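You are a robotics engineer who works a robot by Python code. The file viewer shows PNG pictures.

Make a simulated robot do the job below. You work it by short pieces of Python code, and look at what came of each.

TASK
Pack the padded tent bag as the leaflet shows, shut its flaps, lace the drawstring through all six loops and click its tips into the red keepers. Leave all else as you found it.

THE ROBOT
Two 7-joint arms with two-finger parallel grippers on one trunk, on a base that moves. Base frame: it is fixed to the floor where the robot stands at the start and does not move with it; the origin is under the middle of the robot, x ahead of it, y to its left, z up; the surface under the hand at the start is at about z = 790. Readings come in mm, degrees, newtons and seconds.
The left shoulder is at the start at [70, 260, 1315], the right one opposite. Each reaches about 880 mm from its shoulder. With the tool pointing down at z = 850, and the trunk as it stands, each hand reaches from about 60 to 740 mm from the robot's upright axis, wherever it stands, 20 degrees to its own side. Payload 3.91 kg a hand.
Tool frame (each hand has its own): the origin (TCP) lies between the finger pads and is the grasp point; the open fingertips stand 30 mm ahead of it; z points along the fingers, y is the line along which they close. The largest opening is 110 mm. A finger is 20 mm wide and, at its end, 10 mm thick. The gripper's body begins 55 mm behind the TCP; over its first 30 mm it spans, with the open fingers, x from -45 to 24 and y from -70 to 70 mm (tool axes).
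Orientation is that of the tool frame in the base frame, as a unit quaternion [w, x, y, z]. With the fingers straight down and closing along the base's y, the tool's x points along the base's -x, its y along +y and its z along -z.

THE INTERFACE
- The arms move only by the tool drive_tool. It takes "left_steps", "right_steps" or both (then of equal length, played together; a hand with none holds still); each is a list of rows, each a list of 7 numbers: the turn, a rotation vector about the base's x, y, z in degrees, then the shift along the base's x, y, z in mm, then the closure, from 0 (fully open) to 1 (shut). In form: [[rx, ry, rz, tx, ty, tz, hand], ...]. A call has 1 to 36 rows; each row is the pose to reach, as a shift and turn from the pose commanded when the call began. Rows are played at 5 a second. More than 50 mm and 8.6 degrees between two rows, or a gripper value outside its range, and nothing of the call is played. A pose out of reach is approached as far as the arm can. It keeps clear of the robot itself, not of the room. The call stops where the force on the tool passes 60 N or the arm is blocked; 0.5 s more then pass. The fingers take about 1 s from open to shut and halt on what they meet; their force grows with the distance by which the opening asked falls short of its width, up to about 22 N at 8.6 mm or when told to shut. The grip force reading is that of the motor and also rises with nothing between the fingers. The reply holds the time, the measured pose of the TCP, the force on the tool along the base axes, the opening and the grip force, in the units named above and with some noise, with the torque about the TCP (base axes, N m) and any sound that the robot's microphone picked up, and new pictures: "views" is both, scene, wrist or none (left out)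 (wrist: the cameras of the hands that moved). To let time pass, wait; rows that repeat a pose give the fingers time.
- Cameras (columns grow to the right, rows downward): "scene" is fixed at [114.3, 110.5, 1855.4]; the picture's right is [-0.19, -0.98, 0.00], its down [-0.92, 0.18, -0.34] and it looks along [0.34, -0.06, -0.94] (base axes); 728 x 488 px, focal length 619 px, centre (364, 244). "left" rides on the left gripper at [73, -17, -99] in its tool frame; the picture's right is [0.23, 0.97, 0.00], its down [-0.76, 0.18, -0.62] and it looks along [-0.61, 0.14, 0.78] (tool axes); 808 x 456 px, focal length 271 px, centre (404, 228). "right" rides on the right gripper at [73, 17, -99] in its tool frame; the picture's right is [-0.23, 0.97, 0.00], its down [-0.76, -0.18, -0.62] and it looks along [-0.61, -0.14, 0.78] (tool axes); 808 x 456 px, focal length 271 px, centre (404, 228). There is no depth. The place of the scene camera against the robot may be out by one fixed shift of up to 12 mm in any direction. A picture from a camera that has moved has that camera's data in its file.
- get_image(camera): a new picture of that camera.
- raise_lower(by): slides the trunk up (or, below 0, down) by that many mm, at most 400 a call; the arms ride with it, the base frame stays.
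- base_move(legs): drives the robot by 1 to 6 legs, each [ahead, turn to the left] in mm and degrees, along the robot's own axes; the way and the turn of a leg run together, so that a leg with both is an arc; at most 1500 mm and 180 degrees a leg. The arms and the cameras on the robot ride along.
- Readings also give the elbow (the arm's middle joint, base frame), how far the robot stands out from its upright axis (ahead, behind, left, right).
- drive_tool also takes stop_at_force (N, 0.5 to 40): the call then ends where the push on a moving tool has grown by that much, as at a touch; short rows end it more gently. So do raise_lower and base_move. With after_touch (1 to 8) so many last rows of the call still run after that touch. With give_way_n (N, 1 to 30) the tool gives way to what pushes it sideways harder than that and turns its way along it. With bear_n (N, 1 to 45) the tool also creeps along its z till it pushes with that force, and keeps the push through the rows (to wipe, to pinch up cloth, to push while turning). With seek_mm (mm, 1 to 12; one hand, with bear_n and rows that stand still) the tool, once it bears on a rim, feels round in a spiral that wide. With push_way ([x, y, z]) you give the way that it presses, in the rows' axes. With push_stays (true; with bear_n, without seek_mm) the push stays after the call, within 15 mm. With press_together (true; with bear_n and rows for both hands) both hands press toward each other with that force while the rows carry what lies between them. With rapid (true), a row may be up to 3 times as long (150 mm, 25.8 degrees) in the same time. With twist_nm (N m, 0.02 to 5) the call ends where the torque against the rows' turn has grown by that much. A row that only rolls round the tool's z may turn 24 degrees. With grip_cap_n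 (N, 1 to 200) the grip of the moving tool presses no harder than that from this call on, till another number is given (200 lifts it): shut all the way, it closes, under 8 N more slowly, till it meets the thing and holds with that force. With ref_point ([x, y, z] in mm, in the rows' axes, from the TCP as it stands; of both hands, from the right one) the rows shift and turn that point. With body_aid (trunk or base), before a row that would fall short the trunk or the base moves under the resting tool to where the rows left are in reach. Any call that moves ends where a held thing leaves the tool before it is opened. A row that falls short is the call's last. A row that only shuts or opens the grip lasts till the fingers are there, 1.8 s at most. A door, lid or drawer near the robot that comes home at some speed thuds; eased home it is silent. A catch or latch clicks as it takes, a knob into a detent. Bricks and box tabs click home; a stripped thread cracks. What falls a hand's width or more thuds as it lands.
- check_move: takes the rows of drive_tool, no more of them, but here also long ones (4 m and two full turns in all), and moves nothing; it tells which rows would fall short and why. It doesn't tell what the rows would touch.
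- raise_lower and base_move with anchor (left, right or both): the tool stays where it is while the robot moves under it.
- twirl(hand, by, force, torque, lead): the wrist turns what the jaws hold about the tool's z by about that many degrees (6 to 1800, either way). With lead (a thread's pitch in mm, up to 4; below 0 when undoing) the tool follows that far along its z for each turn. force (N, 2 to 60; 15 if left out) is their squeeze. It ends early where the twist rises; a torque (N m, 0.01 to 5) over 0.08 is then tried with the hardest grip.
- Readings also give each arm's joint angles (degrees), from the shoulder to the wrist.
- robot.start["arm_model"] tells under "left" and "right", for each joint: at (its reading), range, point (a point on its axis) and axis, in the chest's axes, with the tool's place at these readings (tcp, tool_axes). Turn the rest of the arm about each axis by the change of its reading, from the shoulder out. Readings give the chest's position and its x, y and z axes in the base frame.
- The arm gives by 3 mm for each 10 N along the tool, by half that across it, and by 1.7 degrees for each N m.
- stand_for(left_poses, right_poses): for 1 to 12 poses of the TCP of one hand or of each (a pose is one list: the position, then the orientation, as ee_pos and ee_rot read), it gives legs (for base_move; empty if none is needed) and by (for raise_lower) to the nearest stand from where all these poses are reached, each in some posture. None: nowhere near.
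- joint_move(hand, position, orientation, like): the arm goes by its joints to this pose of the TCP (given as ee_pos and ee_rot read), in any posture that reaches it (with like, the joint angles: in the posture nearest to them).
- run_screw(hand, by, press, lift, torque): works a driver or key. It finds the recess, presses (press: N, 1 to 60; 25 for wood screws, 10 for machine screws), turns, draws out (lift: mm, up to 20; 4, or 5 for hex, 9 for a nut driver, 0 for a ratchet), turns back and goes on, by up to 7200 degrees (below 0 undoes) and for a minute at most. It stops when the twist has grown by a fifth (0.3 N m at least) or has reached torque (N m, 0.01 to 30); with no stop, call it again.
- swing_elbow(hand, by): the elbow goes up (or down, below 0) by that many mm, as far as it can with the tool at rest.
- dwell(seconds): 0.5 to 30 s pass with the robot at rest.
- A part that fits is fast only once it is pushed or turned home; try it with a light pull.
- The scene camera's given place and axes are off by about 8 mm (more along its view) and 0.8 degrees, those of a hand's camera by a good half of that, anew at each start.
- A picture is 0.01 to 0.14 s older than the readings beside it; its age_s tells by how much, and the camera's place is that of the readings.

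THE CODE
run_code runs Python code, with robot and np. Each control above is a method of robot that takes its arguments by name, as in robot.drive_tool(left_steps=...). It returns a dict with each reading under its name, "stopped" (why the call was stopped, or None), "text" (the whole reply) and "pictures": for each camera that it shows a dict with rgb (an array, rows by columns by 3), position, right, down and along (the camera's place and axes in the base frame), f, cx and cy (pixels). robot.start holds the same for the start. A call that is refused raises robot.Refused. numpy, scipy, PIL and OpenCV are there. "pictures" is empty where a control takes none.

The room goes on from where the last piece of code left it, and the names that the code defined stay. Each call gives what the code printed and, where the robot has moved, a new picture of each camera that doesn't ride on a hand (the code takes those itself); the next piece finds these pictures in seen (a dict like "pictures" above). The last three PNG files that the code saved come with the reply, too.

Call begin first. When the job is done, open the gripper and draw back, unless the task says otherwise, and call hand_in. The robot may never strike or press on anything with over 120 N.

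Request:
begin()

```text
The code runs in /workdir/runs/start0.
time_s: 0.0
left_ee_pos: [378.7, 506.7, 1024.8]
left_ee_rot: [0.0, 0.0, 1.0, 0.0]
left_ft_force: [0.3, 0.4, 0.5]
left_moment: [-0.02, 0.01, 0.04]
left_width: 109.8
left_grip_force: 0.0
left_joint angles: [-39.1, 122.6, 3.7, 117.9, -44.1, 5.4, 133.0]
left_elbow: [223.8, 579.1, 1457.2]
right_ee_pos: [315.2, 21.2, 1119.3]
right_ee_rot: [0.0, 0.001, 1.0, 0.0]
right_ft_force: [0.2, -0.6, 0.1]
right_moment: [0.0, 0.01, 0.0]
right_width: 109.9
right_grip_force: 0.1
right_joint angles: [115.6, -7.2, -99.1, 124.8, -65.3, 13.9, -136.9]
right_elbow: [405.5, -185.0, 1472.7]
trunk travel left (down, up): [-825.0, 115.0]
robot x, y, heading: [2.8, -3.7, 0.1]
stands out: [490.0, 284.0, 661.0, 323.0]
chest position: [0.4, 0.5, 1314.5]
chest axes: [[1.0, 0.0, -0.0001], [0.0, 1.0, -0.0003], [0.0001, 0.0003, 1.0]]
at 0 s; pictures: scene
```

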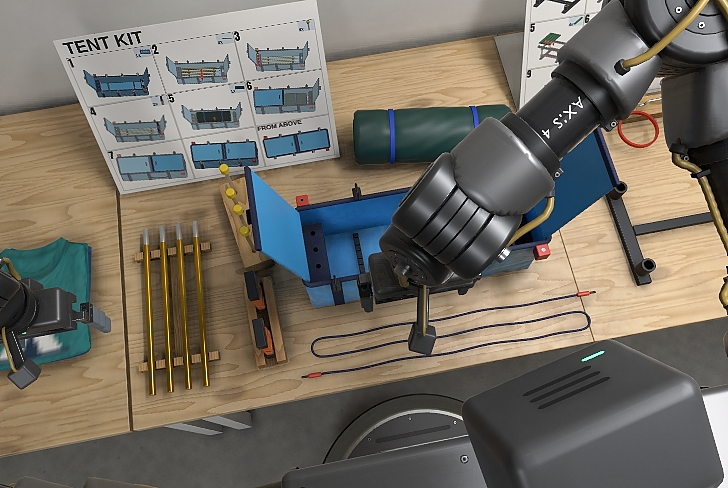

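```python
from PIL import Image
import os, json
print(os.getcwd())
print(robot.start.keys())
print(robot.start['arm_model'])
def save(pic,name,scale=1,crop=None):
    im=Image.fromarray(pic['rgb'])
    if crop: im=im.crop(crop)
    if scale!=1: im=im.resize((int(im.width*scale),int(im.height*scale)),Image.LANCZOS)
    im.save(name)
s=robot.get_image(camera='scene')
print(s.keys())
print(s['text'])
P=s['pictures']['scene']
print({k:v for k,v in P.items() if k!='rgb'})
save(P,'a.png',4,(50,0,350,200))
l=robot.get_image(camera='left')['pictures']['left']; save(l,'l.png',1.5)
r=robot.get_image(camera='right')['pictures']['right']; save(r,'r.png',1.5)
```

```text
/workdir/runs/start0
dict_keys(['stopped', 'text', 'time_s', 'left_ee_pos', 'left_ee_rot', 'left_ft_force', 'left_moment', 'left_width', 'left_grip_force', 'left_joint angles', 'left_elbow', 'right_ee_pos', 'right_ee_rot', 'right_ft_force', 'right_moment', 'right_width', 'right_grip_force', 'right_joint angles', 'right_elbow', 'trunk travel left (down, up)', 'robot x, y, heading', 'stands out', 'chest position', 'chest axes', 'pictures', 'arm_model'])
{'left': {'at': [-39.11, 122.57, 3.7, 117.89, -44.14, 5.4, 132.97], 'range': [[-66.0, 170.0], [-23.0, 147.0], [-147.0, 147.0], [2.0, 144.0], [-84.0, 84.0], [-115.0, 115.0], [-172.0, 172.0]], 'point': [[69.8, 187.4, 0.1], [69.8, 259.8, 0.2], [108.3, 355.5, 47.6], [223.3, 577.6, 140.1], [373.4, 501.6, -22.8], [378.4, 507.0, -99.9], [378.4, 507.0, -154.9]], 'axis': [[0.0, -1.0, -0.0003], [0.776, 0.0002, -0.6307], [-0.3395, -0.8427, -0.4179], [-0.4803, 0.5373, -0.6933], [-0.6784, -0.7286, -0.0947], [-0.7319, 0.6814, 0.0], [-0.0004, -0.0004, 1.0]], 'slides': [False, False, False, False, False, False, False], 'tcp': [378.5, 507.1, -289.9], 'tool_axes': [[-1.0, -0.0003, -0.0004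], [-0.0003, 1.0, 0.0004], [0.0004, 0.0004, -1.0]]}, 'right': {'at': [115.61, -7.23, -99.08, 124.79, -65.3, 13.89, -136.93], 'range': [[-66.0, 170.0], [-23.0, 147.0], [-147.0, 147.0], [2.0, 144.0], [-84.0, 84.0], [-115.0, 115.0], [-172.0, 172.0]], 'point': [[69.8, -188.1, 0.0], [69.8, -260.5, 0.0], [171.4, -246.2, 48.7], [406.9, -182.5, 156.3], [302.2, 8.1, 69.6], [315.8, 20.8, -5.6], [315.8, 20.8, -60.6]], 'axis': [[0.0, -1.0, -0.0003], [0.4324, 0.0002, -0.9017], [0.8945, 0.1257, 0.429], [-0.4449, 0.1563, 0.8818], [0.7097, 0.6622, 0.2407], [-0.6822, 0.7312, 0.0], [0.0004, 0.0004, -1.0]], 'slides': [False, False, False, False, False, False, False], 'tcp': [315.9, 20.9, -195.6], 'tool_axes': [[-1.0, 0.0009, -0.0004], [0.0009, 1.0, 0.0004], [0.0004, 0.0004, -1.0]]}}
dict_keys(['stopped', 'text', 'taken', 'pictures'])
taken
{'position': array([ 114.3,  110.5, 1855.4]), 'right': array([-0.1867, -0.9824,  0.    ]), 'down': array([-0.9223,  0.1753, -0.3445]), 'along': array([ 0.3384, -0.0643, -0.9388]), 'f': 619.4, 'cx': 364.0, 'cy': 244.0, 'age_s': 0.029}
at 0 s; pictures: a.png, l.png, r.png
```

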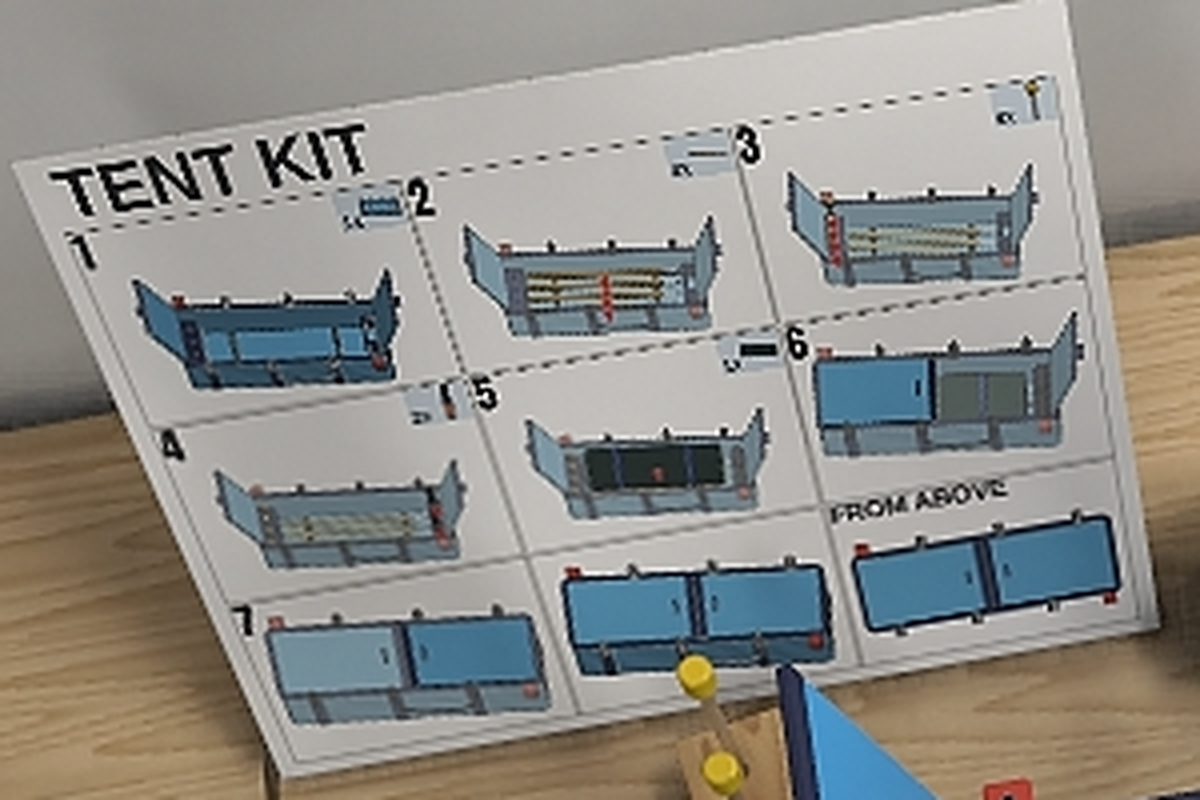

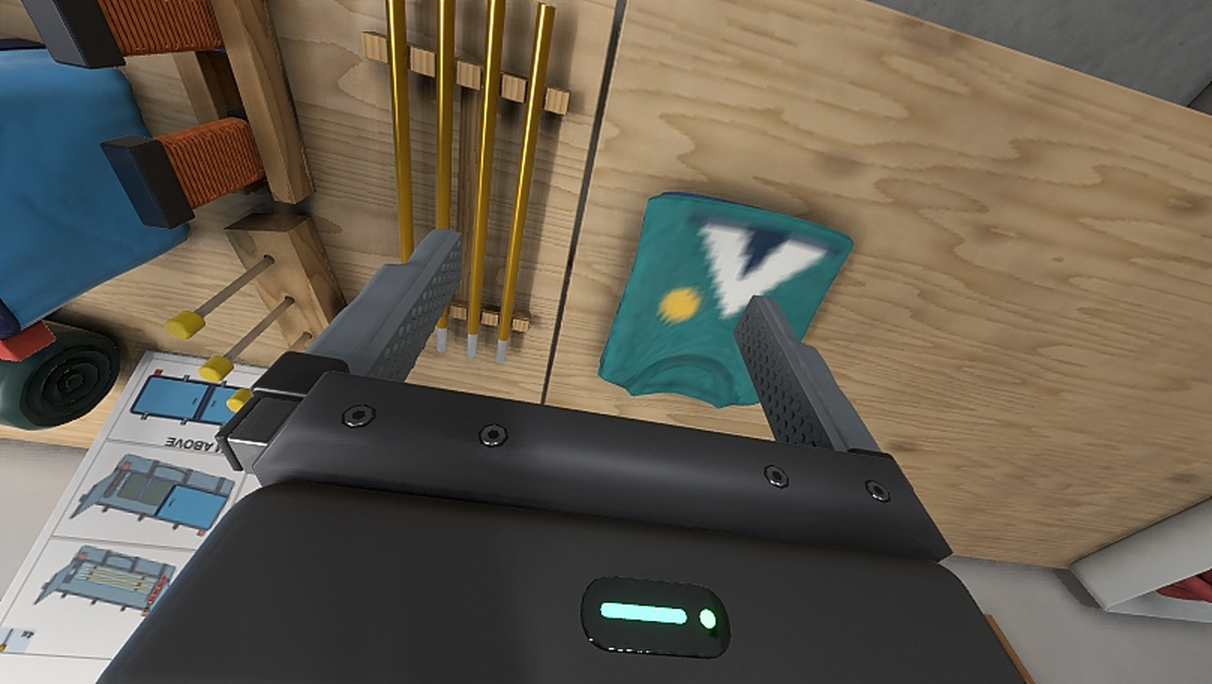

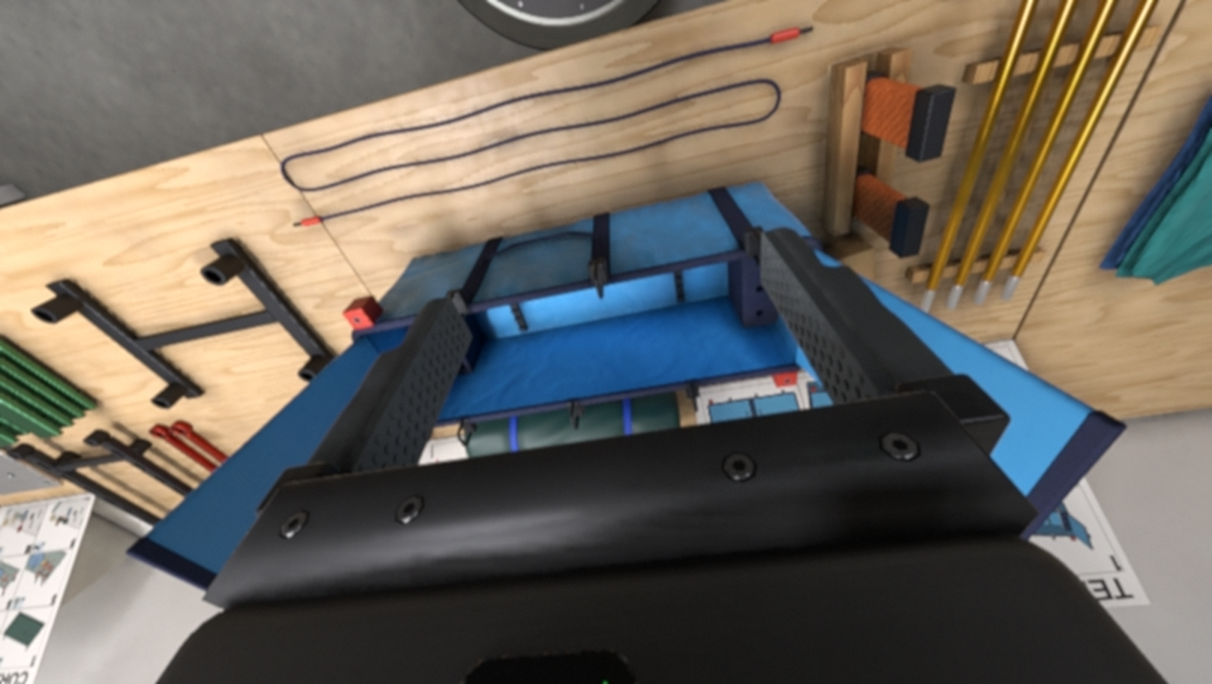

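```python
lib = r'''
import numpy as np, time
from PIL import Image, ImageDraw
from scipy.spatial.transform import Rotation as Rot
def q2R(q): return Rot.from_quat([q[1],q[2],q[3],q[0]])
def R2q(R):
    q=R.as_quat(); return [float(q[3]),float(q[0]),float(q[1]),float(q[2])]
def ray(P,u,v):
    d=P['along']+P['right']*(u-P['cx'])/P['f']+P['down']*(v-P['cy'])/P['f']
    return np.array(P['position'],float), d/np.linalg.norm(d)
def atz(P,u,v,z):
    o,d=ray(P,u,v); return o+d*(z-o[2])/d[2]
def atplane(P,u,v,ax,val):
    o,d=ray(P,u,v); return o+d*(val-o[ax])/d[ax]
def proj(P,p):
    d=np.array(p,float)-P['position']; z=d@P['along']
    return np.array([P['cx']+P['f']*(d@P['right'])/z,P['cy']+P['f']*(d@P['down'])/z])
def tri(*obs):
    A=np.zeros((3,3));b=np.zeros(3); rs=[]
    for P,u,v in obs:
        o,d=ray(P,u,v); M=np.eye(3)-np.outer(d,d); A+=M; b+=M@o; rs.append((o,M))
    p=np.linalg.solve(A,b)
    return np.round(p,1),[round(float(np.linalg.norm(M@(p-o))),1) for o,M in rs]
def save(pic,name,scale=1,crop=None,grid=0,marks=None,gain=1.0,rot=False):
    a=pic['rgb']
    if gain!=1.0: a=(255*(a/255.0)**(1/gain)).astype(np.uint8)
    im=Image.fromarray(a)
    x0=y0=0
    if crop: im=im.crop(crop); x0,y0=crop[0],crop[1]
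    w,h=im.size
    if scale!=1: im=im.resize((int(im.width*scale),int(im.height*scale)),Image.BICUBIC)
    d=ImageDraw.Draw(im)
    if grid:
        for x in range((x0//grid+1)*grid,x0+w,grid):
            X=(x-x0+0.5)*scale; d.line([(X,0),(X,8)],fill=(255,255,0)); d.text((X+2,8),str(x),fill=(255,255,0))
            for y in range((y0//grid+1)*grid,y0+h,grid):
                Y=(y-y0+0.5)*scale; d.line([(X-2,Y),(X+2,Y)],fill=(255,0,255)); d.line([(X,Y-2),(X,Y+2)],fill=(255,0,255))
        for y in range((y0//grid+1)*grid,y0+h,grid):
            Y=(y-y0+0.5)*scale; d.line([(0,Y),(8,Y)],fill=(255,255,0)); d.text((10,Y-4),str(y),fill=(255,255,0))
    if marks is not None:
        for m in marks:
            u,v=proj(pic,m) if len(m)==3 else m
            X=(u-x0+0.5)*scale;Y=(v-y0+0.5)*scale
            d.ellipse([X-3,Y-3,X+3,Y+3],outline=(0,255,0))
    if rot: im=im.rotate(180)
    if name: im.save(name)
    return im
'''
open('lib1.py','w').write(lib); exec(lib)
S0=P
for n,(u,v,z) in dict(pole1a=(145,230,815),pole1b=(153,395,815),pole4a=(194,222,815),pole4b=(207,386,815),tipA=(313,375,793),tipB=(586,293,793),edge1=(130,432,790),edge2=(728,322,790),leafL=(120,193,790),leafR=(340,156,790),bagNL=(313,307,790),bagNR=(530,270,790),rollL=(355,137,840),rollR=(512,125,840),keepL=(302,200,910),keepR=(543,250,910)).items():
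    print(n,np.round(atz(S0,u,v,z)))
```

```text
pole1a [590. 422. 815.]
pole1b [295. 429. 815.]
pole4a [589. 334. 815.]
pole4b [292. 340. 815.]
tipA [281. 167. 793.]
tipB [ 333. -332.  793.]
edge1 [246. 478. 790.]
edge2 [ 236. -562.  790.]
leafL [685. 471. 790.]
leafR [685.  49. 790.]
bagNL [399. 148. 790.]
bagNR [ 393. -247.  790.]
rollL [692.  18. 840.]
rollR [ 662. -277.  840.]
keepL [551. 133. 910.]
keepR [ 391. -237.  910.]
at 0 s; pictures: none, as the robot has not moved
```

```python
lib2 = r'''
ST=dict(robot.start) if 'ST' not in globals() else ST
GR=globals().get('GR',{'left':0.0,'right':0.0})
DOWN=q2R([0,0,1,0])
def Rz(a): return Rot.from_euler('z',a,degrees=True)
def Ry(a): return Rot.from_euler('y',a,degrees=True)
def Rx(a): return Rot.from_euler('x',a,degrees=True)
def ori(yaw=0,pitch=0,roll=0):
    # yaw about z applied last; pitch>0 tips the fingers toward +x (before yaw); roll>0 tips the fingers toward +y
    return Rz(yaw)*Rx(roll)*Ry(-pitch)*DOWN
def upd(r):
    for k,v in r.items():
        if k not in('pictures',): ST[k]=v
    return r
def pos(h): return np.array(ST[h+'_ee_pos'],float)
def rot(h): return q2R(ST[h+'_ee_rot'])
def W(w): return float(np.clip(1-w/110.0,0,1))
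def rep(h,r=None):
    R=rot(h).as_matrix()
    print(h,'pos',pos(h),'z',np.round(R[:,2],3),'y',np.round(R[:,1],3),'F',ST[h+'_ft_force'],'M',ST[h+'_moment'],'w',ST[h+'_width'],'g',ST[h+'_grip_force'],'| stop:',ST.get('stopped'))
    if r is not None:
        import re
        for ln in r['text'].split('\n'):
            if not re.match(r'^(left_|right_|time_s|trunk travel|robot x|stands out|chest )',ln) and ln.strip(): print('   >',ln)
def mkrows(h,wps,step=40,astep=7,grip=None):
    p0=pos(h);R0=rot(h); p=p0;R=R0; g=GR[h] if grip is None else grip; rows=[]
    for wp in wps:
        p1=p if wp[0] is None else np.array(wp[0],float); R1=R if (len(wp)<2 or wp[1] is None) else wp[1]
        if len(wp)>2 and wp[2] is not None: g=wp[2]
        rv=(R1*R.inv()).as_rotvec()
        n=max(1,int(np.ceil(np.linalg.norm(p1-p)/step)),int(np.ceil(np.degrees(np.linalg.norm(rv))/astep)))
        for i in range(1,n+1):
            Ri=Rot.from_rotvec(rv*i/n)*R; pi=p+(p1-p)*i/n
            rows.append([*map(float,np.degrees((Ri*R0.inv()).as_rotvec())),*map(float,pi-p0),float(g)])
        p=p1;R=R1
    return rows,g
def path(h,wps,step=40,astep=7,hold=0,quiet=False,**kw):
    rows,g=mkrows(h,wps,step,astep)
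    rows+= [rows[-1]]*hold
    base=None
    while rows:
        ch=rows[:36]; rows=rows[36:]
        r=upd(robot.drive_tool(**{h+'_steps':ch},**kw)); GR[h]=ch[-1][6]
        if r['stopped']: break
        if rows:
            l=np.array(ch[-1]); Rl=Rot.from_rotvec(np.radians(l[:3]))
            rows=[[*map(float,np.degrees((Rot.from_rotvec(np.radians(x[:3]))*Rl.inv()).as_rotvec())),*map(float,np.array(x[3:6])-l[3:6]),x[6]] for x in rows]
    if not quiet or r['stopped']: rep(h,r)
    return r
def go(h,p=None,R=None,g=None,**kw): return path(h,[(p,R,g)],**kw)
def rel(h,d,step=40,hold=0,quiet=False,g=None,**kw):
    d=np.array(d,float); n=max(1,int(np.ceil(np.linalg.norm(d)/step)))
    if g is not None: GR[h]=g
    rows=[[0,0,0,*map(float,d*i/n),GR[h]] for i in range(1,n+1)]; rows+=[rows[-1]]*hold
    r=upd(robot.drive_tool(**{h+'_steps':rows},**kw))
    if not quiet or r['stopped']: rep(h,r)
    return r
def grip(h,g,n=3,quiet=False,**kw):
    GR[h]=g
    r=upd(robot.drive_tool(**{h+'_steps':[[0,0,0,0,0,0,g]]*n},**kw))
    if not quiet: rep(h,r)
    return r
def chk(h,wps):
    rows,g=mkrows(h,wps,1000,90)
    r=robot.check_move(**{h+'_steps':rows}); print(r['text']); return r
def cam(c):
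    P=robot.get_image(camera=c)['pictures'][c]
    if c!='scene': P['tcp']=pos(c); P['R']=rot(c)
    return P
'''
open('lib2.py','w').write(lib2); exec(lib2)
chk('right',[((315,21,1200),DOWN),((300,-400,1200),DOWN)])
chk('left',[((400,400,1150),DOWN),((520,280,1120),ori(0,30))])
```

```text
right hand would fall short: row 2 (row 2: joint 4 at its end (1 is at the shoulder); short by 266.0 mm and 0.0 degrees; another posture of the arm reaches the last pose; with body_aid the robot looks for a place from which the rows are in reach)
every row is in reach
at 0 s; pictures: scene
```

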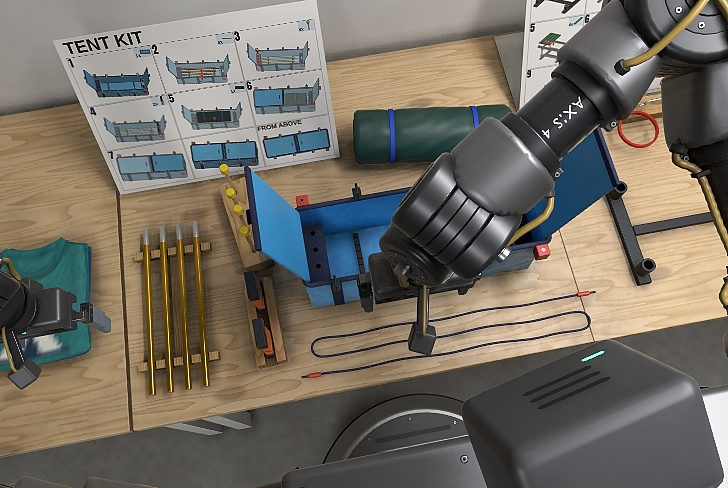

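```python
L0=l;R0=r
print('Lflap near top',tri((S0,257,252),(R0,743,279)))
print('Rflap near top',tri((S0,617,186),(R0,87,368)))
print('keepR',tri((S0,543,250),(R0,240,213)))
print('keepL',tri((S0,302,200),(R0,523,253)))
print('tipA',tri((S0,313,375),(R0,524,24)))
print('tipB',tri((S0,586,293),(R0,207,148)))
print('peg near',tri((S0,244,231),(L0,122,215)))
print('pole tip',tri((S0,145,229),(L0,334,241)), tri((S0,145,229),(R0,673,198)))
for y in (-100,-200,-300,-400,-500):
  for x in (350,450):
    print(x,y,end=' '); chk('right',[((315,21,1160),DOWN),((x,21,1160),DOWN),((x,y,1160),DOWN)])
```

```text
Lflap near top (array([ 395.5,  194. , 1118.4]), [1.0, 1.0])
Rflap near top (array([ 406.4, -282.9, 1110.9]), [6.3, 6.3])
keepR (array([ 395.7, -234.1,  912.6]), [6.0, 6.0])
keepL (array([530.8, 134.6, 950.2]), [3.2, 3.2])
tipA (array([278.3, 165.3, 837.4]), [4.3, 4.3])
tipB (array([ 344.9, -351.8,  746.2]), [2.6, 2.6])
peg near (array([527.5, 239.7, 893.2]), [6.3, 6.3])
pole tip (array([613.5, 439.1, 783.9]), [9.6, 9.6]) (array([580.8, 417.4, 834. ]), [2.0, 2.0])
350 -100 every row is in reach
450 -100 every row is in reach
350 -200 every row is in reach
450 -200 right hand would fall short: row 3 (row 3: joint 3, 7 at its end (1 is at the shoulder); short by 18.0 mm and 0.0 degrees; the last pose is in reach with the trunk moved by -150.0 mm; with body_aid the robot looks for a place from which the rows are in reach)
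350 -300 right hand would fall short: row 3 (row 3: joint 3, 4, 7 at its end (1 is at the shoulder); short by 40.0 mm and 0.0 degrees; the last pose is in reach with the trunk moved by 100.0 mm; with body_aid the robot looks for a place from which the rows are in reach)
450 -300 right hand would fall short: row 3 (row 3: joint 3, 7 at its end (1 is at the shoulder); short by 116.0 mm and 0.0 degrees; another posture of the arm reaches the last pose; with body_aid the robot looks for a place from which the rows are in reach)
350 -400 right hand would fall short: row 3 (row 3: joint 3, 4, 7 at its end (1 is at the shoulder); short by 140.0 mm and 0.0 degrees; another posture of the arm reaches the last pose; with body_aid the robot looks for a place from which the rows are in reach)
450 -400 right hand would fall short: row 3 (row 3: joint 3, 7 at its end (1 is at the shoulder); short by 218.0 mm and 0.0 degrees; another posture of the arm reaches the last pose; with body_aid the robot looks for a place from which the rows are in reach)
350 -500 right hand would fall short: row 3 (row 3: joint 3, 4, 7 at its end (1 is at the shoulder); short by 239.0 mm and 0.0 degrees; another posture of the arm reaches the last pose; with body_aid the robot looks for a place from which the rows are in reach)
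450 -500 right hand would fall short: row 3 (row 3: joint 3, 7 at its end (1 is at the shoulder); short by 318.0 mm and 0.0 degrees; another posture of the arm reaches the last pose; with body_aid the robot looks for a place from which the rows are in reach)
at 0 s; pictures: scene
```

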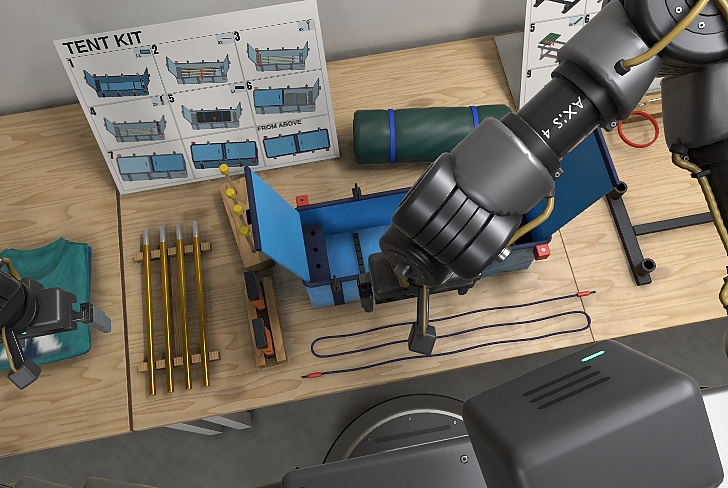

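```python
lib3 = r'''
from scipy.optimize import least_squares
AM=robot.start['arm_model']
def _rod(a,t):
    K=np.array([[0,-a[2],a[1]],[a[2],0,-a[0]],[-a[1],a[0],0]]); return np.eye(3)+np.sin(t)*K+(1-np.cos(t))*K@K
_A={h:dict(at=np.array(AM[h]['at']),pt=np.array(AM[h]['point']),ax=np.array(AM[h]['axis'])/np.linalg.norm(AM[h]['axis'],axis=1)[:,None],rg=np.array(AM[h]['range']),tcp=np.array(AM[h]['tcp']),Rt=Rot.from_matrix(np.array(AM[h]['tool_axes']).T).as_matrix()) for h in('left','right')}
def fk(h,q,chest=None,full=False):
    m=_A[h]; R=np.eye(3); t=np.array(ST['chest position'] if chest is None else chest,float); R=np.array(ST['chest axes']).T if chest is None else R; pts=[];axs=[]
    for i in range(7):
        pts.append(R@m['pt'][i]+t); axs.append(R@m['ax'][i])
        Ri=_rod(m['ax'][i],np.radians(q[i]-m['at'][i])); t=t+R@(m['pt'][i]-Ri@m['pt'][i]); R=R@Ri
    p=R@m['tcp']+t; Rt=R@m['Rt']
    return (p,Rt,np.array(pts),np.array(axs)) if full else (p,Rt)
def ik(h,p,R,q0,chest=None,margin=3,it=80,center=0.0):
    m=_A[h]; lo=m['rg'][:,0]+margin; hi=m['rg'][:,1]-margin; q=np.clip(np.array(q0,float),lo,hi); Rm=R.as_matrix(); p=np.array(p,float)
    mid=(lo+hi)/2; half=(hi-lo)/2
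    for k in range(it):
        pp,Rt,pts,axs=fk(h,q,chest,True)
        e=np.r_[p-pp,200*Rot.from_matrix(Rm@Rt.T).as_rotvec()]
        if np.linalg.norm(e)<0.3 and (center==0 or k>25): break
        J=np.vstack([np.cross(axs,pp-pts).T,200*axs.T])
        w=np.ones(7)
        for _ in range(3):
            Jw=J*w; Ji=Jw.T@np.linalg.inv(Jw@Jw.T+25*np.eye(6)); dq=np.degrees(w*(Ji@e))
            if center and k<it-15:
                g=-center*((q-mid)/half)**5*10; dq=dq+w*((np.eye(7)-Ji@Jw)@g)
            bad=((q<=lo+1e-6)&(dq<0))|((q>=hi-1e-6)&(dq>0))
            if not (bad&(w>0)).any(): break
            w[bad]=0
        s=np.abs(dq).max()
        if s>15: dq*=15/s
        q=np.clip(q+dq,lo,hi)
    pp,Rt,pts,axs=fk(h,q,chest,True)
    e=np.r_[p-pp,200*Rot.from_matrix(Rm@Rt.T).as_rotvec()]
    return q,float(np.linalg.norm(e)),pts[3]
def iks(h,p,R,n=25,chest=None):
    m=_A[h]; out=[]; rng=np.random.default_rng(0)
    for i in range(n):
        q,e,el=ik(h,p,R,rng.uniform(m['rg'][:,0],m['rg'][:,1]),chest,center=1.0)
        if e<1.5 and not any(np.abs(q-o[0]).max()<25 for o in out):
            out.append((q,el,np.min(np.minimum(q-m['rg'][:,0],m['rg'][:,1]-q))))
    out.sort(key=lambda o:-o[2])
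    return out
def showiks(h,p,R,**kw):
    print(h,p)
    for q,el,mg in iks(h,p,R,**kw): print('   ',np.round(q).astype(int),'elbow',np.round(el).astype(int),'margin',round(mg))
def Q(h): return np.array(ST[h+'_joint angles'])
def jm(h,p,R,like=None):
    kw={} if like is None else dict(like=[float(x) for x in like])
    r=upd(robot.joint_move(hand=h,position=[float(x) for x in p],orientation=R2q(R),**kw)); rep(h,r); print('   q',Q(h),'elbow',ST[h+'_elbow']); return r
'''
open('lib3.py','w').write(lib3); exec(lib3)
for h in('left','right'): print(fk(h,Q(h)))
t=time.time()
for p in [(315,21,1119),(350,-450,1170),(470,-200,1000),(470,-50,900),(670,-130,860),(330,-330,820)]:
    showiks('right',p,DOWN)
for p in [(378,506,1024),(440,380,830),(470,100,900),(470,-50,900),(280,170,820)]:
    showiks('left',p,DOWN)
print(time.time()-t)
```

```text
(array([ 379.09053773,  507.34727208, 1024.55575263]), array([[-9.99999563e-01, -3.06385554e-04,  8.89250733e-04],
       [-3.06461449e-04,  9.99999997e-01, -5.14619008e-05],
       [-8.89234963e-04, -5.17343993e-05, -9.99999653e-01]]))
(array([ 316.36459829,   21.10748016, 1118.79251448]), array([[-9.99998216e-01,  1.89150980e-03,  1.44963187e-05],
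       [ 1.89147720e-03,  9.99998239e-01, -1.82875846e-04],
       [-1.48422046e-05, -1.82848100e-04, -1.00000003e+00]]))
right (315, 21, 1119)
    [ 119   -8 -103  125  -60   14 -136] elbow [ 397 -178 1489] margin 15
right (350, -450, 1170)
    [123 -10 101 132  64  21 146] elbow [ 389 -226 1518] margin 12
    [-13 131   4 132 -53  21 146] elbow [ 158 -543 1552] margin 12
    [142  -2 125 132  34  21 146] elbow [ 319 -273 1601] margin 12
right (470, -200, 1000)
right (470, -50, 900)
    [ 100   -8 -143   96  -35    5 -169] elbow [ 442 -192 1353] margin 3
right (670, -130, 860)
    [ 56  -5 -11  26 -40 -79  50] elbow [ 398 -222 1127] margin 18
    [ 48 -11  -9  39  14 -88   0] elbow [ 368 -185 1092] margin 12
    [ 57 -16   1  22  44 -76 -30] elbow [ 391 -155 1141] margin 7
    [  76  -12  144   19   47   44 -122] elbow [ 426 -197 1199] margin 3
right (330, -330, 820)
    [  64   52 -110  117  -59  -32  149] elbow [ 295 -541 1193] margin 23
    [ 40  53 -74 116 -79 -36 145] elbow [ 239 -544 1128] margin 5
    [  -9   15   -9  118   40 -111  -26] elbow [  40 -354  948] margin 4
left (378, 506, 1024)
    [111   6 121 118  52   4 151] elbow [ 426  323 1432] margin 21
    [-39 127  -2 118 -37   6 135] elbow [ 238  562 1473] margin 20
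    [ 103   78 -112  116  -81   -1  128] elbow [ 179  624 1328] margin 3
left (440, 380, 830)
    [  70   51 -107   97  -59  -16  134] elbow [ 313  535 1218] margin 25
    [  71  -19  107   96   68  -21 -166] elbow [ 414  164 1184] margin 4
    [   8   12    0  100   36 -111  -35] elbow [150 341 952] margin 4
left (470, 100, 900)
    [ 74  15 -96  94 -81 -16 169] elbow [ 429  326 1208] margin 3
left (470, -50, 900)
    [  95  -18 -135   81  -45   11 -169] elbow [ 425  125 1322] margin 3
    [ 74  -8 -96  71 -81 -14 169] elbow [ 424  175 1208] margin 3
left (280, 170, 820)
    [ -18   -6   -7  124  -24 -109   28] elbow [-16 220 947] margin 6
    [  68   19 -123  123  -66  -39 -168] elbow [ 404  361 1164] margin 4
10.302363395690918
at 0 s; pictures: none, as the robot has not moved
```

```python
t=time.time()
for h,p in [('right',(470,-200,950)),('right',(470,-50,950)),('right',(470,100,950)),('left',(470,100,950)),('left',(470,-50,950)),('left',(440,380,830))]:
    for yaw in (-90,90,180):
        print('yaw',yaw,end=' '); showiks(h,p,ori(yaw),n=14)
print(time.time()-t)
```

```text
yaw -90 right (470, -200, 950)
    [  91   27 -114  109  -67   -6 -100] elbow [ 420 -408 1311] margin 17
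yaw 90 right (470, -200, 950)
yaw 180 right (470, -200, 950)
    [  94   26 -119  109  -63   -5   -9] elbow [ 422 -402 1324] margin 21
yaw -90 right (470, -50, 950)
    [  92    5 -114   97  -66   -1  -88] elbow [ 450 -263 1313] margin 18
yaw 90 right (470, -50, 950)
yaw 180 right (470, -50, 950)
    [  95    3 -120   98  -60    1    4] elbow [ 449 -252 1334] margin 24
yaw -90 right (470, 100, 950)
    [  89  -18 -112   71  -69    6  -90] elbow [ 421 -117 1296] margin 5
yaw 90 right (470, 100, 950)
yaw 180 right (470, 100, 950)
    [  91  -19 -116   72  -66    9    2] elbow [ 420 -113 1307] margin 4
yaw -90 left (470, 100, 950)
yaw 90 left (470, 100, 950)
    [  92   12 -115  102  -66   -3  -91] elbow [ 446  312 1313] margin 18
yaw 180 left (470, 100, 950)
    [  95   10 -120  103  -60   -1    1] elbow [ 447  302 1334] margin 24
yaw -90 left (470, -50, 950)
yaw 90 left (470, -50, 950)
    [  90  -10 -113   82  -68    3  -88] elbow [ 438  166 1304] margin 13
yaw 180 left (470, -50, 950)
    [  90  -10 -112   81  -68    3    2] elbow [ 438  167 1302] margin 13
yaw -90 left (440, 380, 830)
    [ 55  52 -81  95 -72 -23  38] elbow [ 284  539 1170] margin 12
    [ 82 -13 128  98  51 -13  97] elbow [ 438  198 1244] margin 10
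    [   7   11    2  100   32 -111 -123] elbow [149 334 951] margin 4
yaw 90 left (440, 380, 830)
    [  70   51 -106   97  -60  -16 -137] elbow [ 312  536 1216] margin 24
    [ 81 -14 125  98  54 -14 -82] elbow [ 435  192 1237] margin 9
    [  51   51  -74   95  -75  -24 -143] elbow [ 277  537 1157] margin 9
yaw 180 left (440, 380, 830)
    [  69   51 -105   97  -60  -16  -47] elbow [ 311  536 1214] margin 24
    [ 82 -13 127  98  52 -13   7] elbow [ 437  196 1242] margin 10
    [ 51  51 -74  95 -76 -25 -53] elbow [ 276  537 1156] margin 8
9.196386575698853
at 0 s; pictures: none, as the robot has not moved
```

```python
chk('left',[((400,450,1100),DOWN),((580,330,1050),ori(0,38))])
path('left',[((400,450,1100),DOWN),((580,330,1050),ori(0,38))])
L1=cam('left'); save(L1,'l.png',2,rot=True)
print(Q('left'))
```

```text
every row is in reach
left pos [ 579.3  331.3 1048.7] z [ 0.612  0.005 -0.791] y [-0.005  1.     0.002] F [-0.1, 0.3, 0.0] M [-0.01, 0.0, 0.01] w 109.8 g 0.0 | stop: None
   > left joints allow a turn about the tool's z of: [320.0, -20.0]
[-61.8 141.5  30.8 116.7 -29.5 -31.6 154.2]
at 2 s; pictures: scene, l.png
```

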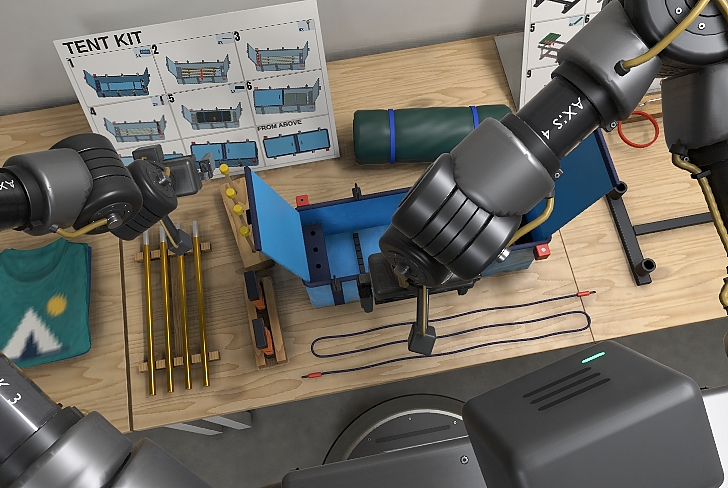

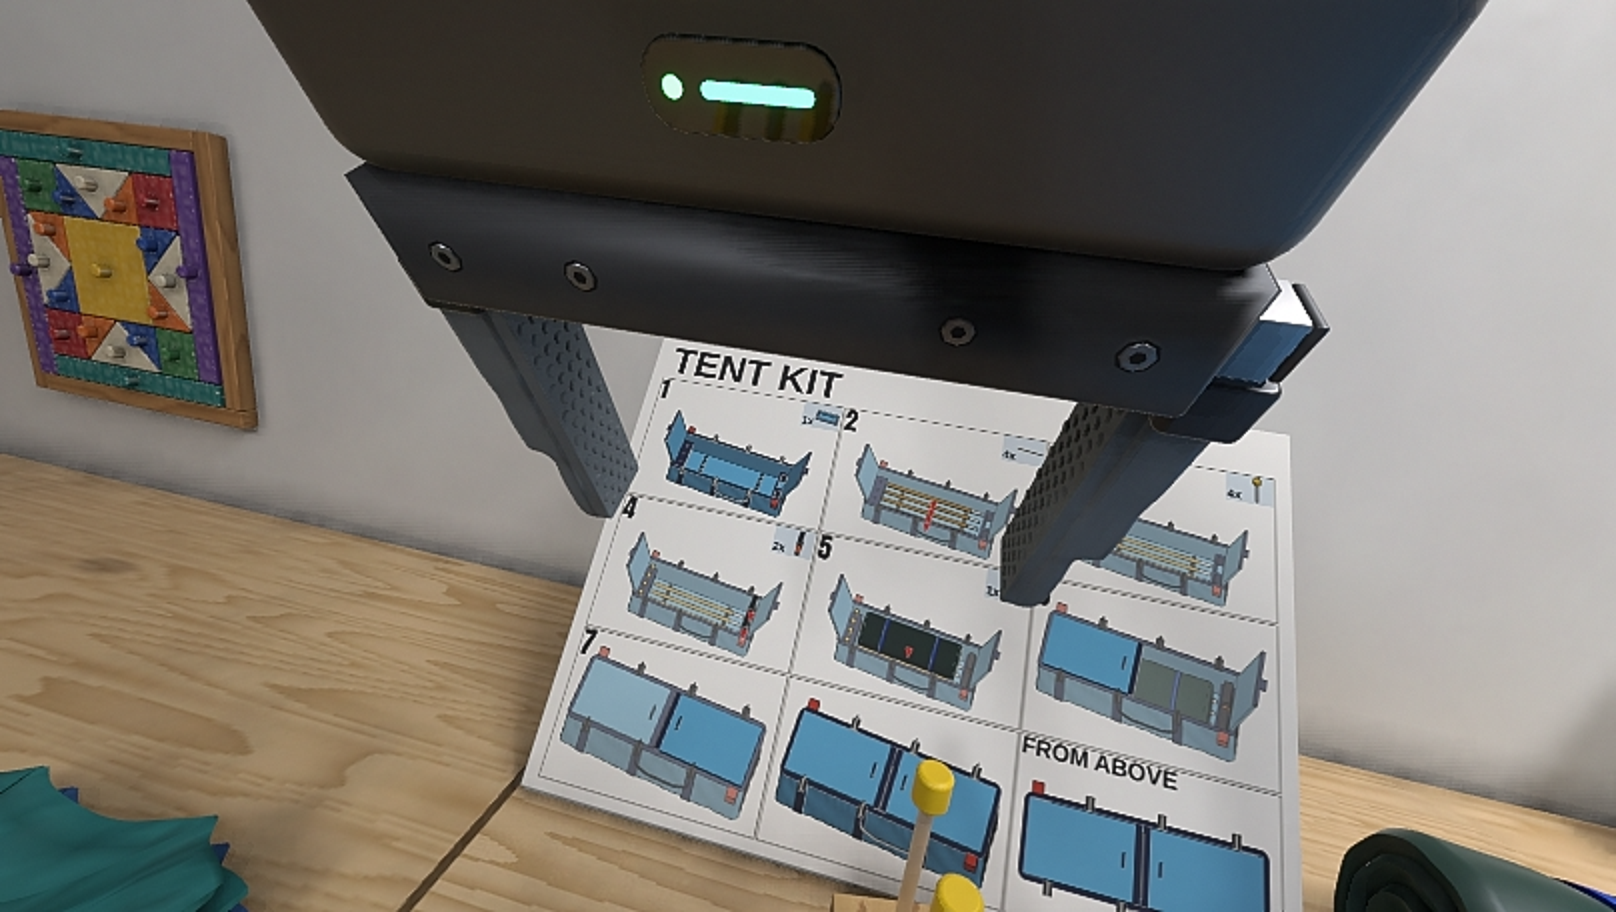

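```python
print(tri((S0,54,40),(L1,476.5,286.5)),tri((S0,317,-1),(L1,162.5,238)),tri((S0,120,193),(L1,546,63)))
print('peg far',tri((S0,224,169),(L1,807.5-933/2,455.5-775/2)))
save(L1,'l.png',4,(150,20,560,290),rot=True)
```

```text
(array([ 824.6,  475. , 1055.5]), [6.8, 6.8]) (array([ 844.5,   59. , 1049. ]), [10.8, 10.8]) (array([648.7, 451.4, 854. ]), [2.9, 2.9])
peg far (array([641.3, 264.3, 911.5]), [12.3, 12.3])
at 2 s; pictures: l.png
```

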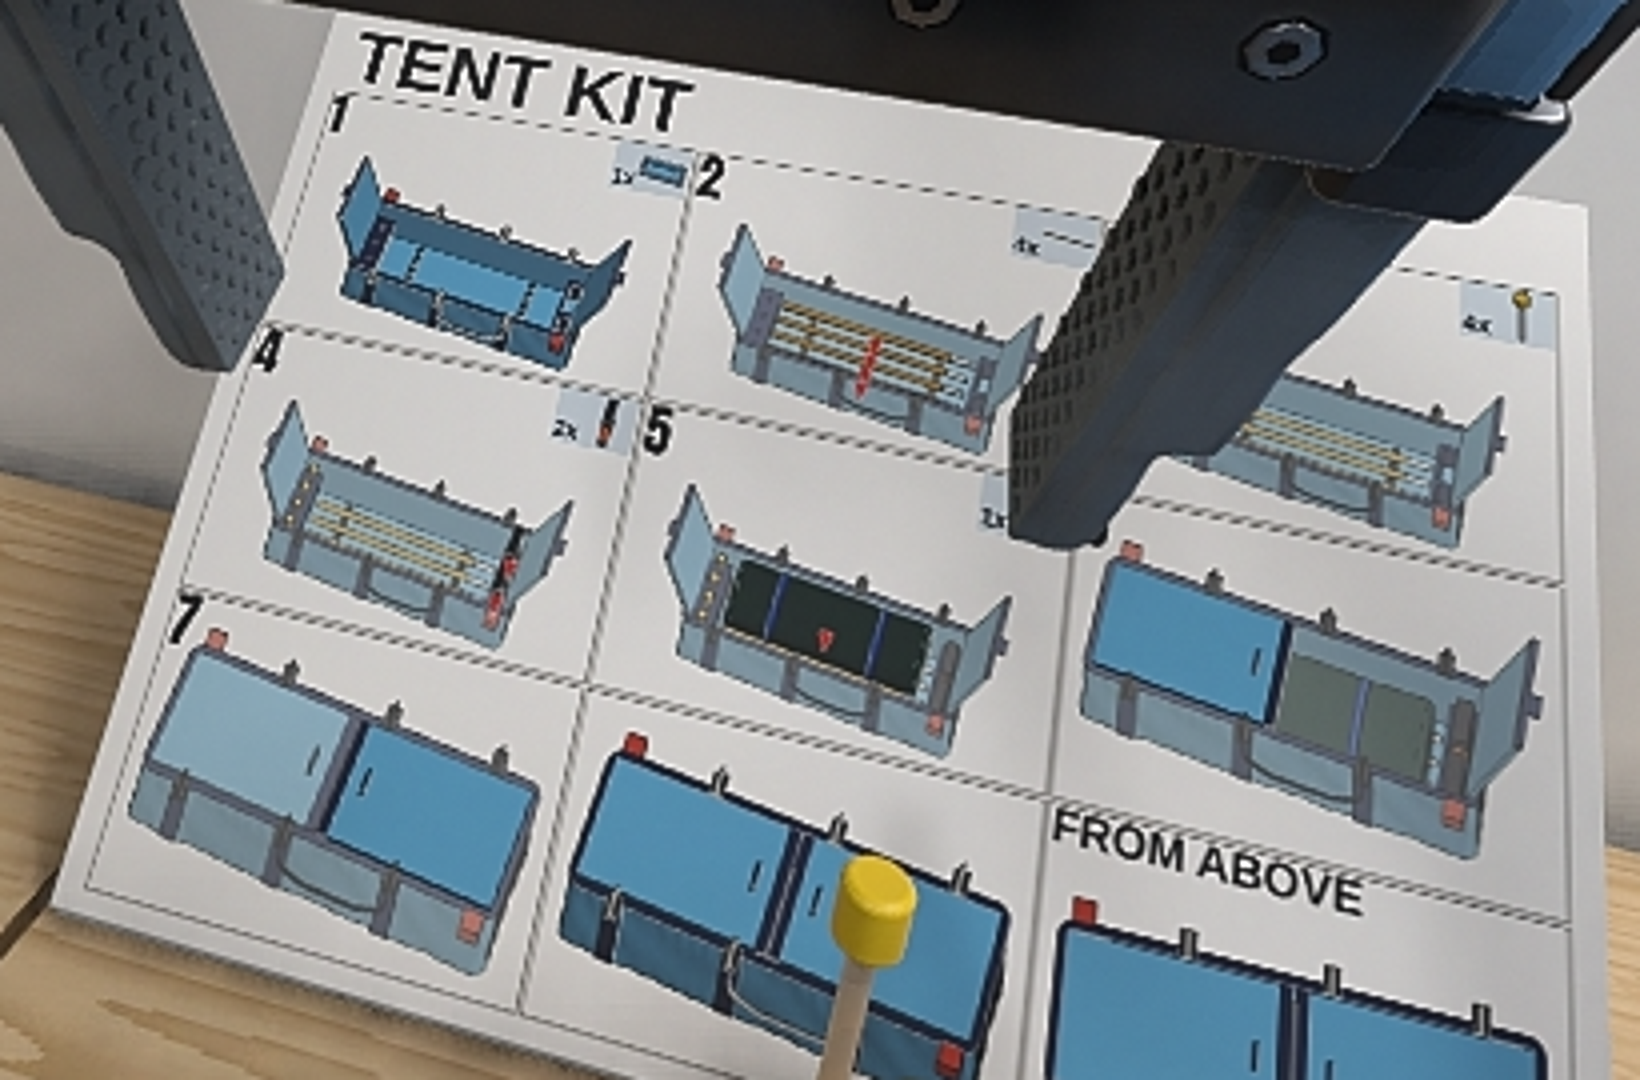

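```python
r=chk('left',[((700,330,1010),ori(0,38))])
r=chk('left',[((700,330,1010),ori(0,30))])
r=chk('left',[((700,330,1010),ori(-12,35))])
r=chk('left',[((700,330,1010),ori(12,35))])
```

```text
left hand would fall short: row 1 (row 1: joint 1, 2 at its end (1 is at the shoulder); short by 63.0 mm and 0.0 degrees; another posture of the arm reaches the last pose; with body_aid the robot looks for a place from which the rows are in reach)
left hand would fall short: row 1 (row 1: joint 1, 2 at its end (1 is at the shoulder); short by 64.0 mm and 4.0 degrees; another posture of the arm reaches the last pose; with body_aid the robot looks for a place from which the rows are in reach)
left hand would fall short: row 1 (row 1: joint 1, 2 at its end (1 is at the shoulder); short by 52.0 mm and 5.0 degrees; another posture of the arm reaches the last pose; with body_aid the robot looks for a place from which the rows are in reach)
left hand would fall short: row 1 (row 1: joint 1, 2 at its end (1 is at the shoulder); short by 73.0 mm and 7.0 degrees; another posture of the arm reaches the last pose; with body_aid the robot looks for a place from which the rows are in reach)
at 2 s; pictures: scene
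```

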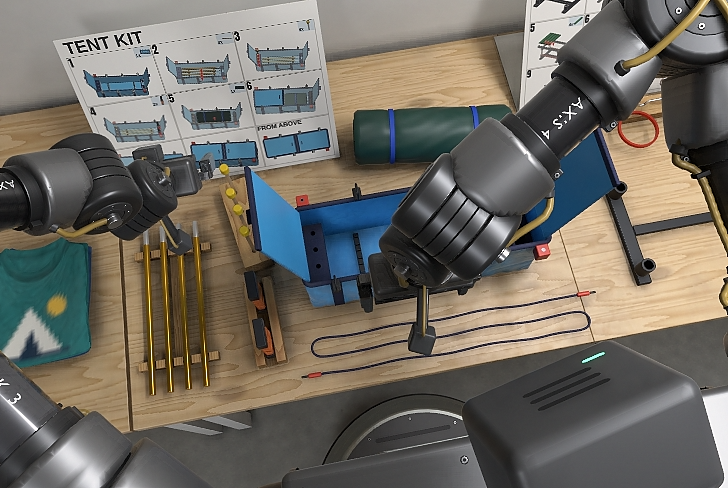

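```python
go('left',(430,520,1060),DOWN)
r=upd(robot.raise_lower(by=100)); print(r['text'])
QL=[92,12,-115,102,-66,-3,0]; QR=[92,5,-114,97,-66,-1,0]
def tryik(h,p,R,q0=None,chest=None):
    best=None
    for q7 in (0,120,-120):
        q=np.array(QL if h=='left' else QR,float) if q0 is None else np.array(q0,float); q[6]=q7
        o=ik(h,p,R,q,chest,center=1.0)
        if best is None or o[1]<best[1]-0.5: best=o
    q,e,el=best; m=_A[h]['rg']
    print(h,np.round(p),np.round(q).astype(int),'err',round(e,1),'elbow',np.round(el).astype(int),'margin',round(np.min(np.minimum(q-m[:,0],m[:,1]-q))))
    return q
for p,R in [((480,520,1160),ori(180)),((480,520,1160),ori(90)),((700,330,1010),ori(0,35)),((700,330,1010),ori(180,-60)),((440,380,830),ori(180)),((470,-50,1000),ori(90)),((470,100,950),ori(90))]:
    tryik('left',p,R)
for p,R in [((315,21,1219),DOWN),((450,-50,1219),ori(-90)),((450,-450,1219),ori(-90)),((450,-450,1219),ori(180)),((670,-130,860),ori(-90)),((330,-330,820),ori(180))]:
    tryik('right',p,R)
```

```text
left pos [ 430.8  518.8 1060.1] z [ 0.006 -0.004 -1.   ] y [ 0.002  1.    -0.004] F [0.1, -1.2, -0.2] M [-0.02, 0.05, 0.01] w 109.8 g 0.1 | stop: None
   > left joints allow a turn about the tool's z of: [310.0, -40.0]
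time_s: 6.5
left_ee_pos: [431.2, 520.9, 1161.0]
left_ee_rot: [0.003, 0.001, 1.0, -0.003]
left_ft_force: [0.5, 0.3, -1.1]
left_moment: [-0.02, -0.04, 0.02]
left_width: 109.8
left_grip_force: 0.1
left_joint angles: [-40.5, 124.8, 11.4, 108.3, -49.4, 14.6, 129.7]
left_elbow: [236.2, 567.8, 1562.2]
right_ee_pos: [317.3, 22.7, 1218.9]
right_ee_rot: [0.0, 0.001, 1.0, 0.0]
right_ft_force: [-0.3, -0.7, 0.0]
right_moment: [-0.04, 0.0, 0.01]
right_width: 109.9
right_grip_force: 0.0
right_joint angles: [115.6, -7.3, -99.2, 124.7, -65.2, 13.9, -137.0]
right_elbow: [404.6, -182.1, 1572.9]
trunk travel left (down, up): [-925.0, 15.0]
robot x, y, heading: [2.8, -3.7, 0.1]
stands out: [491.0, 284.0, 649.0, 323.0]
chest position: [1.0, -0.1, 1415.0]
chest axes: [[1.0, 0.0, -0.0007], [0.0, 1.0, -0.0006], [0.0007, 0.0006, 1.0]]
left [ 480  520 1160] [ 111   63 -120   94  -78    8  -61] err 0.0 elbow [ 257  586 1469] margin 6
left [ 480  520 1160] [ 113   63 -123   94  -76    9 -151] err 0.0 elbow [ 258  585 1475] margin 8
left [ 700  330 1010] [ 62  38 -74  72 -44 -33 102] err 0.0 elbow [ 353  469 1271] margin 40
left [ 700  330 1010] [  61   43 -100   82    7  -39  -87] err 0.0 elbow [ 329  496 1268] margin 47
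left [440 380 830] [ 54  45 -97  79 -52 -18 -60] err 0.0 elbow [ 302  505 1240] margin 32
left [ 470  -50 1000] [  83  -11 -113   76  -67   -1  -93] err 0.0 elbow [ 433  163 1358] margin 12
left [470 100 950] [  78   11 -113   90  -64  -12 -102] err 0.0 elbow [ 436  306 1321] margin 20
right [ 315   21 1219] [ 119   -8 -103  125  -59   14 -136] err 0.0 elbow [ 397 -177 1591] margin 15
right [ 450  -50 1219] [ 116    6 -112  111  -64   18  -76] err 0.0 elbow [ 417 -272 1572] margin 20
right [ 450 -450 1219] [ 124   61 -125  112  -80   13 -133] err 0.0 elbow [ 252 -578 1517] margin 4
right [ 450 -450 1219] [ 124   61 -125  112  -80   13  -43] err 0.0 elbow [ 253 -578 1516] margin 4
right [ 670 -130  860] [  68   -9 -144   20  -39   35 -121] err 42.0 elbow [ 405 -184 1252] margin 3
right [ 330 -330  820] [ 44  48 -97  99 -50 -34 -50] err 0.0 elbow [ 260 -522 1216] margin 34
at 6 s; pictures: scene
```

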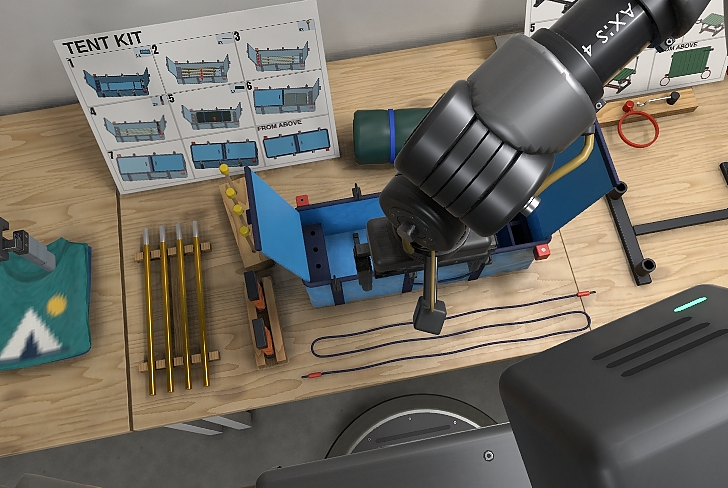

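```python
q=tryik('left',(500,520,1160),ori(0,20))
try:
    jm('left',(500,520,1160),ori(0,20),like=q)
except robot.Refused as e: print(e)
```

```text
left [ 500  520 1160] [ 95  75 -97 105 -70  -9 118] err 0.0 elbow [ 197  618 1422] margin 14
left pos [ 498.1  519.4 1158.9] z [ 0.341 -0.001 -0.94 ] y [-0.004  1.    -0.003] F [-0.5, -0.5, -0.7] M [0.02, -0.08, 0.04] w 109.8 g 0.0 | stop: None
   q [ 87.3  75.2 -88.1 104.2 -71.8 -10.3 117.5] elbow [194.3, 616.1, 1413.6]
at 12 s; pictures: scene
```

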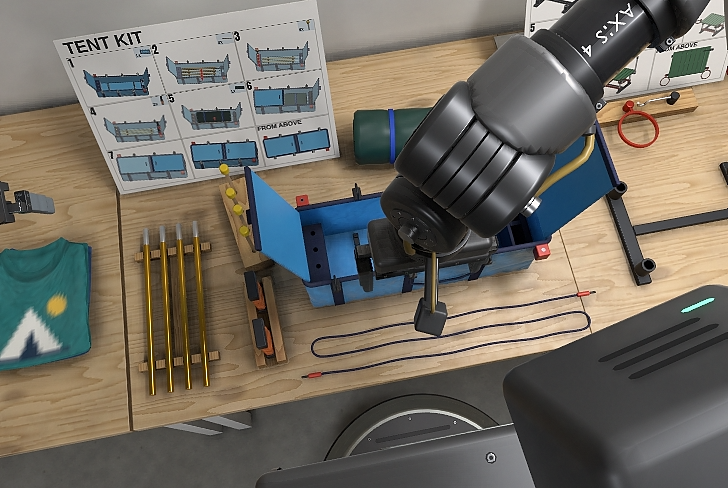

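```python
chk('left',[((620,400,1090),ori(0,35)),((715,335,1020),ori(0,35))])
path('left',[((620,400,1090),ori(0,35)),((715,335,1020),ori(0,35))])
L2=cam('left'); save(L2,'l.png',3,(130,0,680,300),rot=True)
chk('right',[((400,-30,1219),ori(-90)),((450,-50,1219),ori(-179))])
```

```text
every row is in reach
left pos [ 715.1  336.4 1022. ] z [ 0.571  0.001 -0.821] y [0.001 1.    0.003] F [0.0, -0.5, -0.3] M [0.01, -0.02, -0.01] w 109.8 g 0.0 | stop: None
   > left joints allow a turn about the tool's z of: [310.0, -330.0]
every row is in reach
at 14 s; pictures: scene, l.png
```

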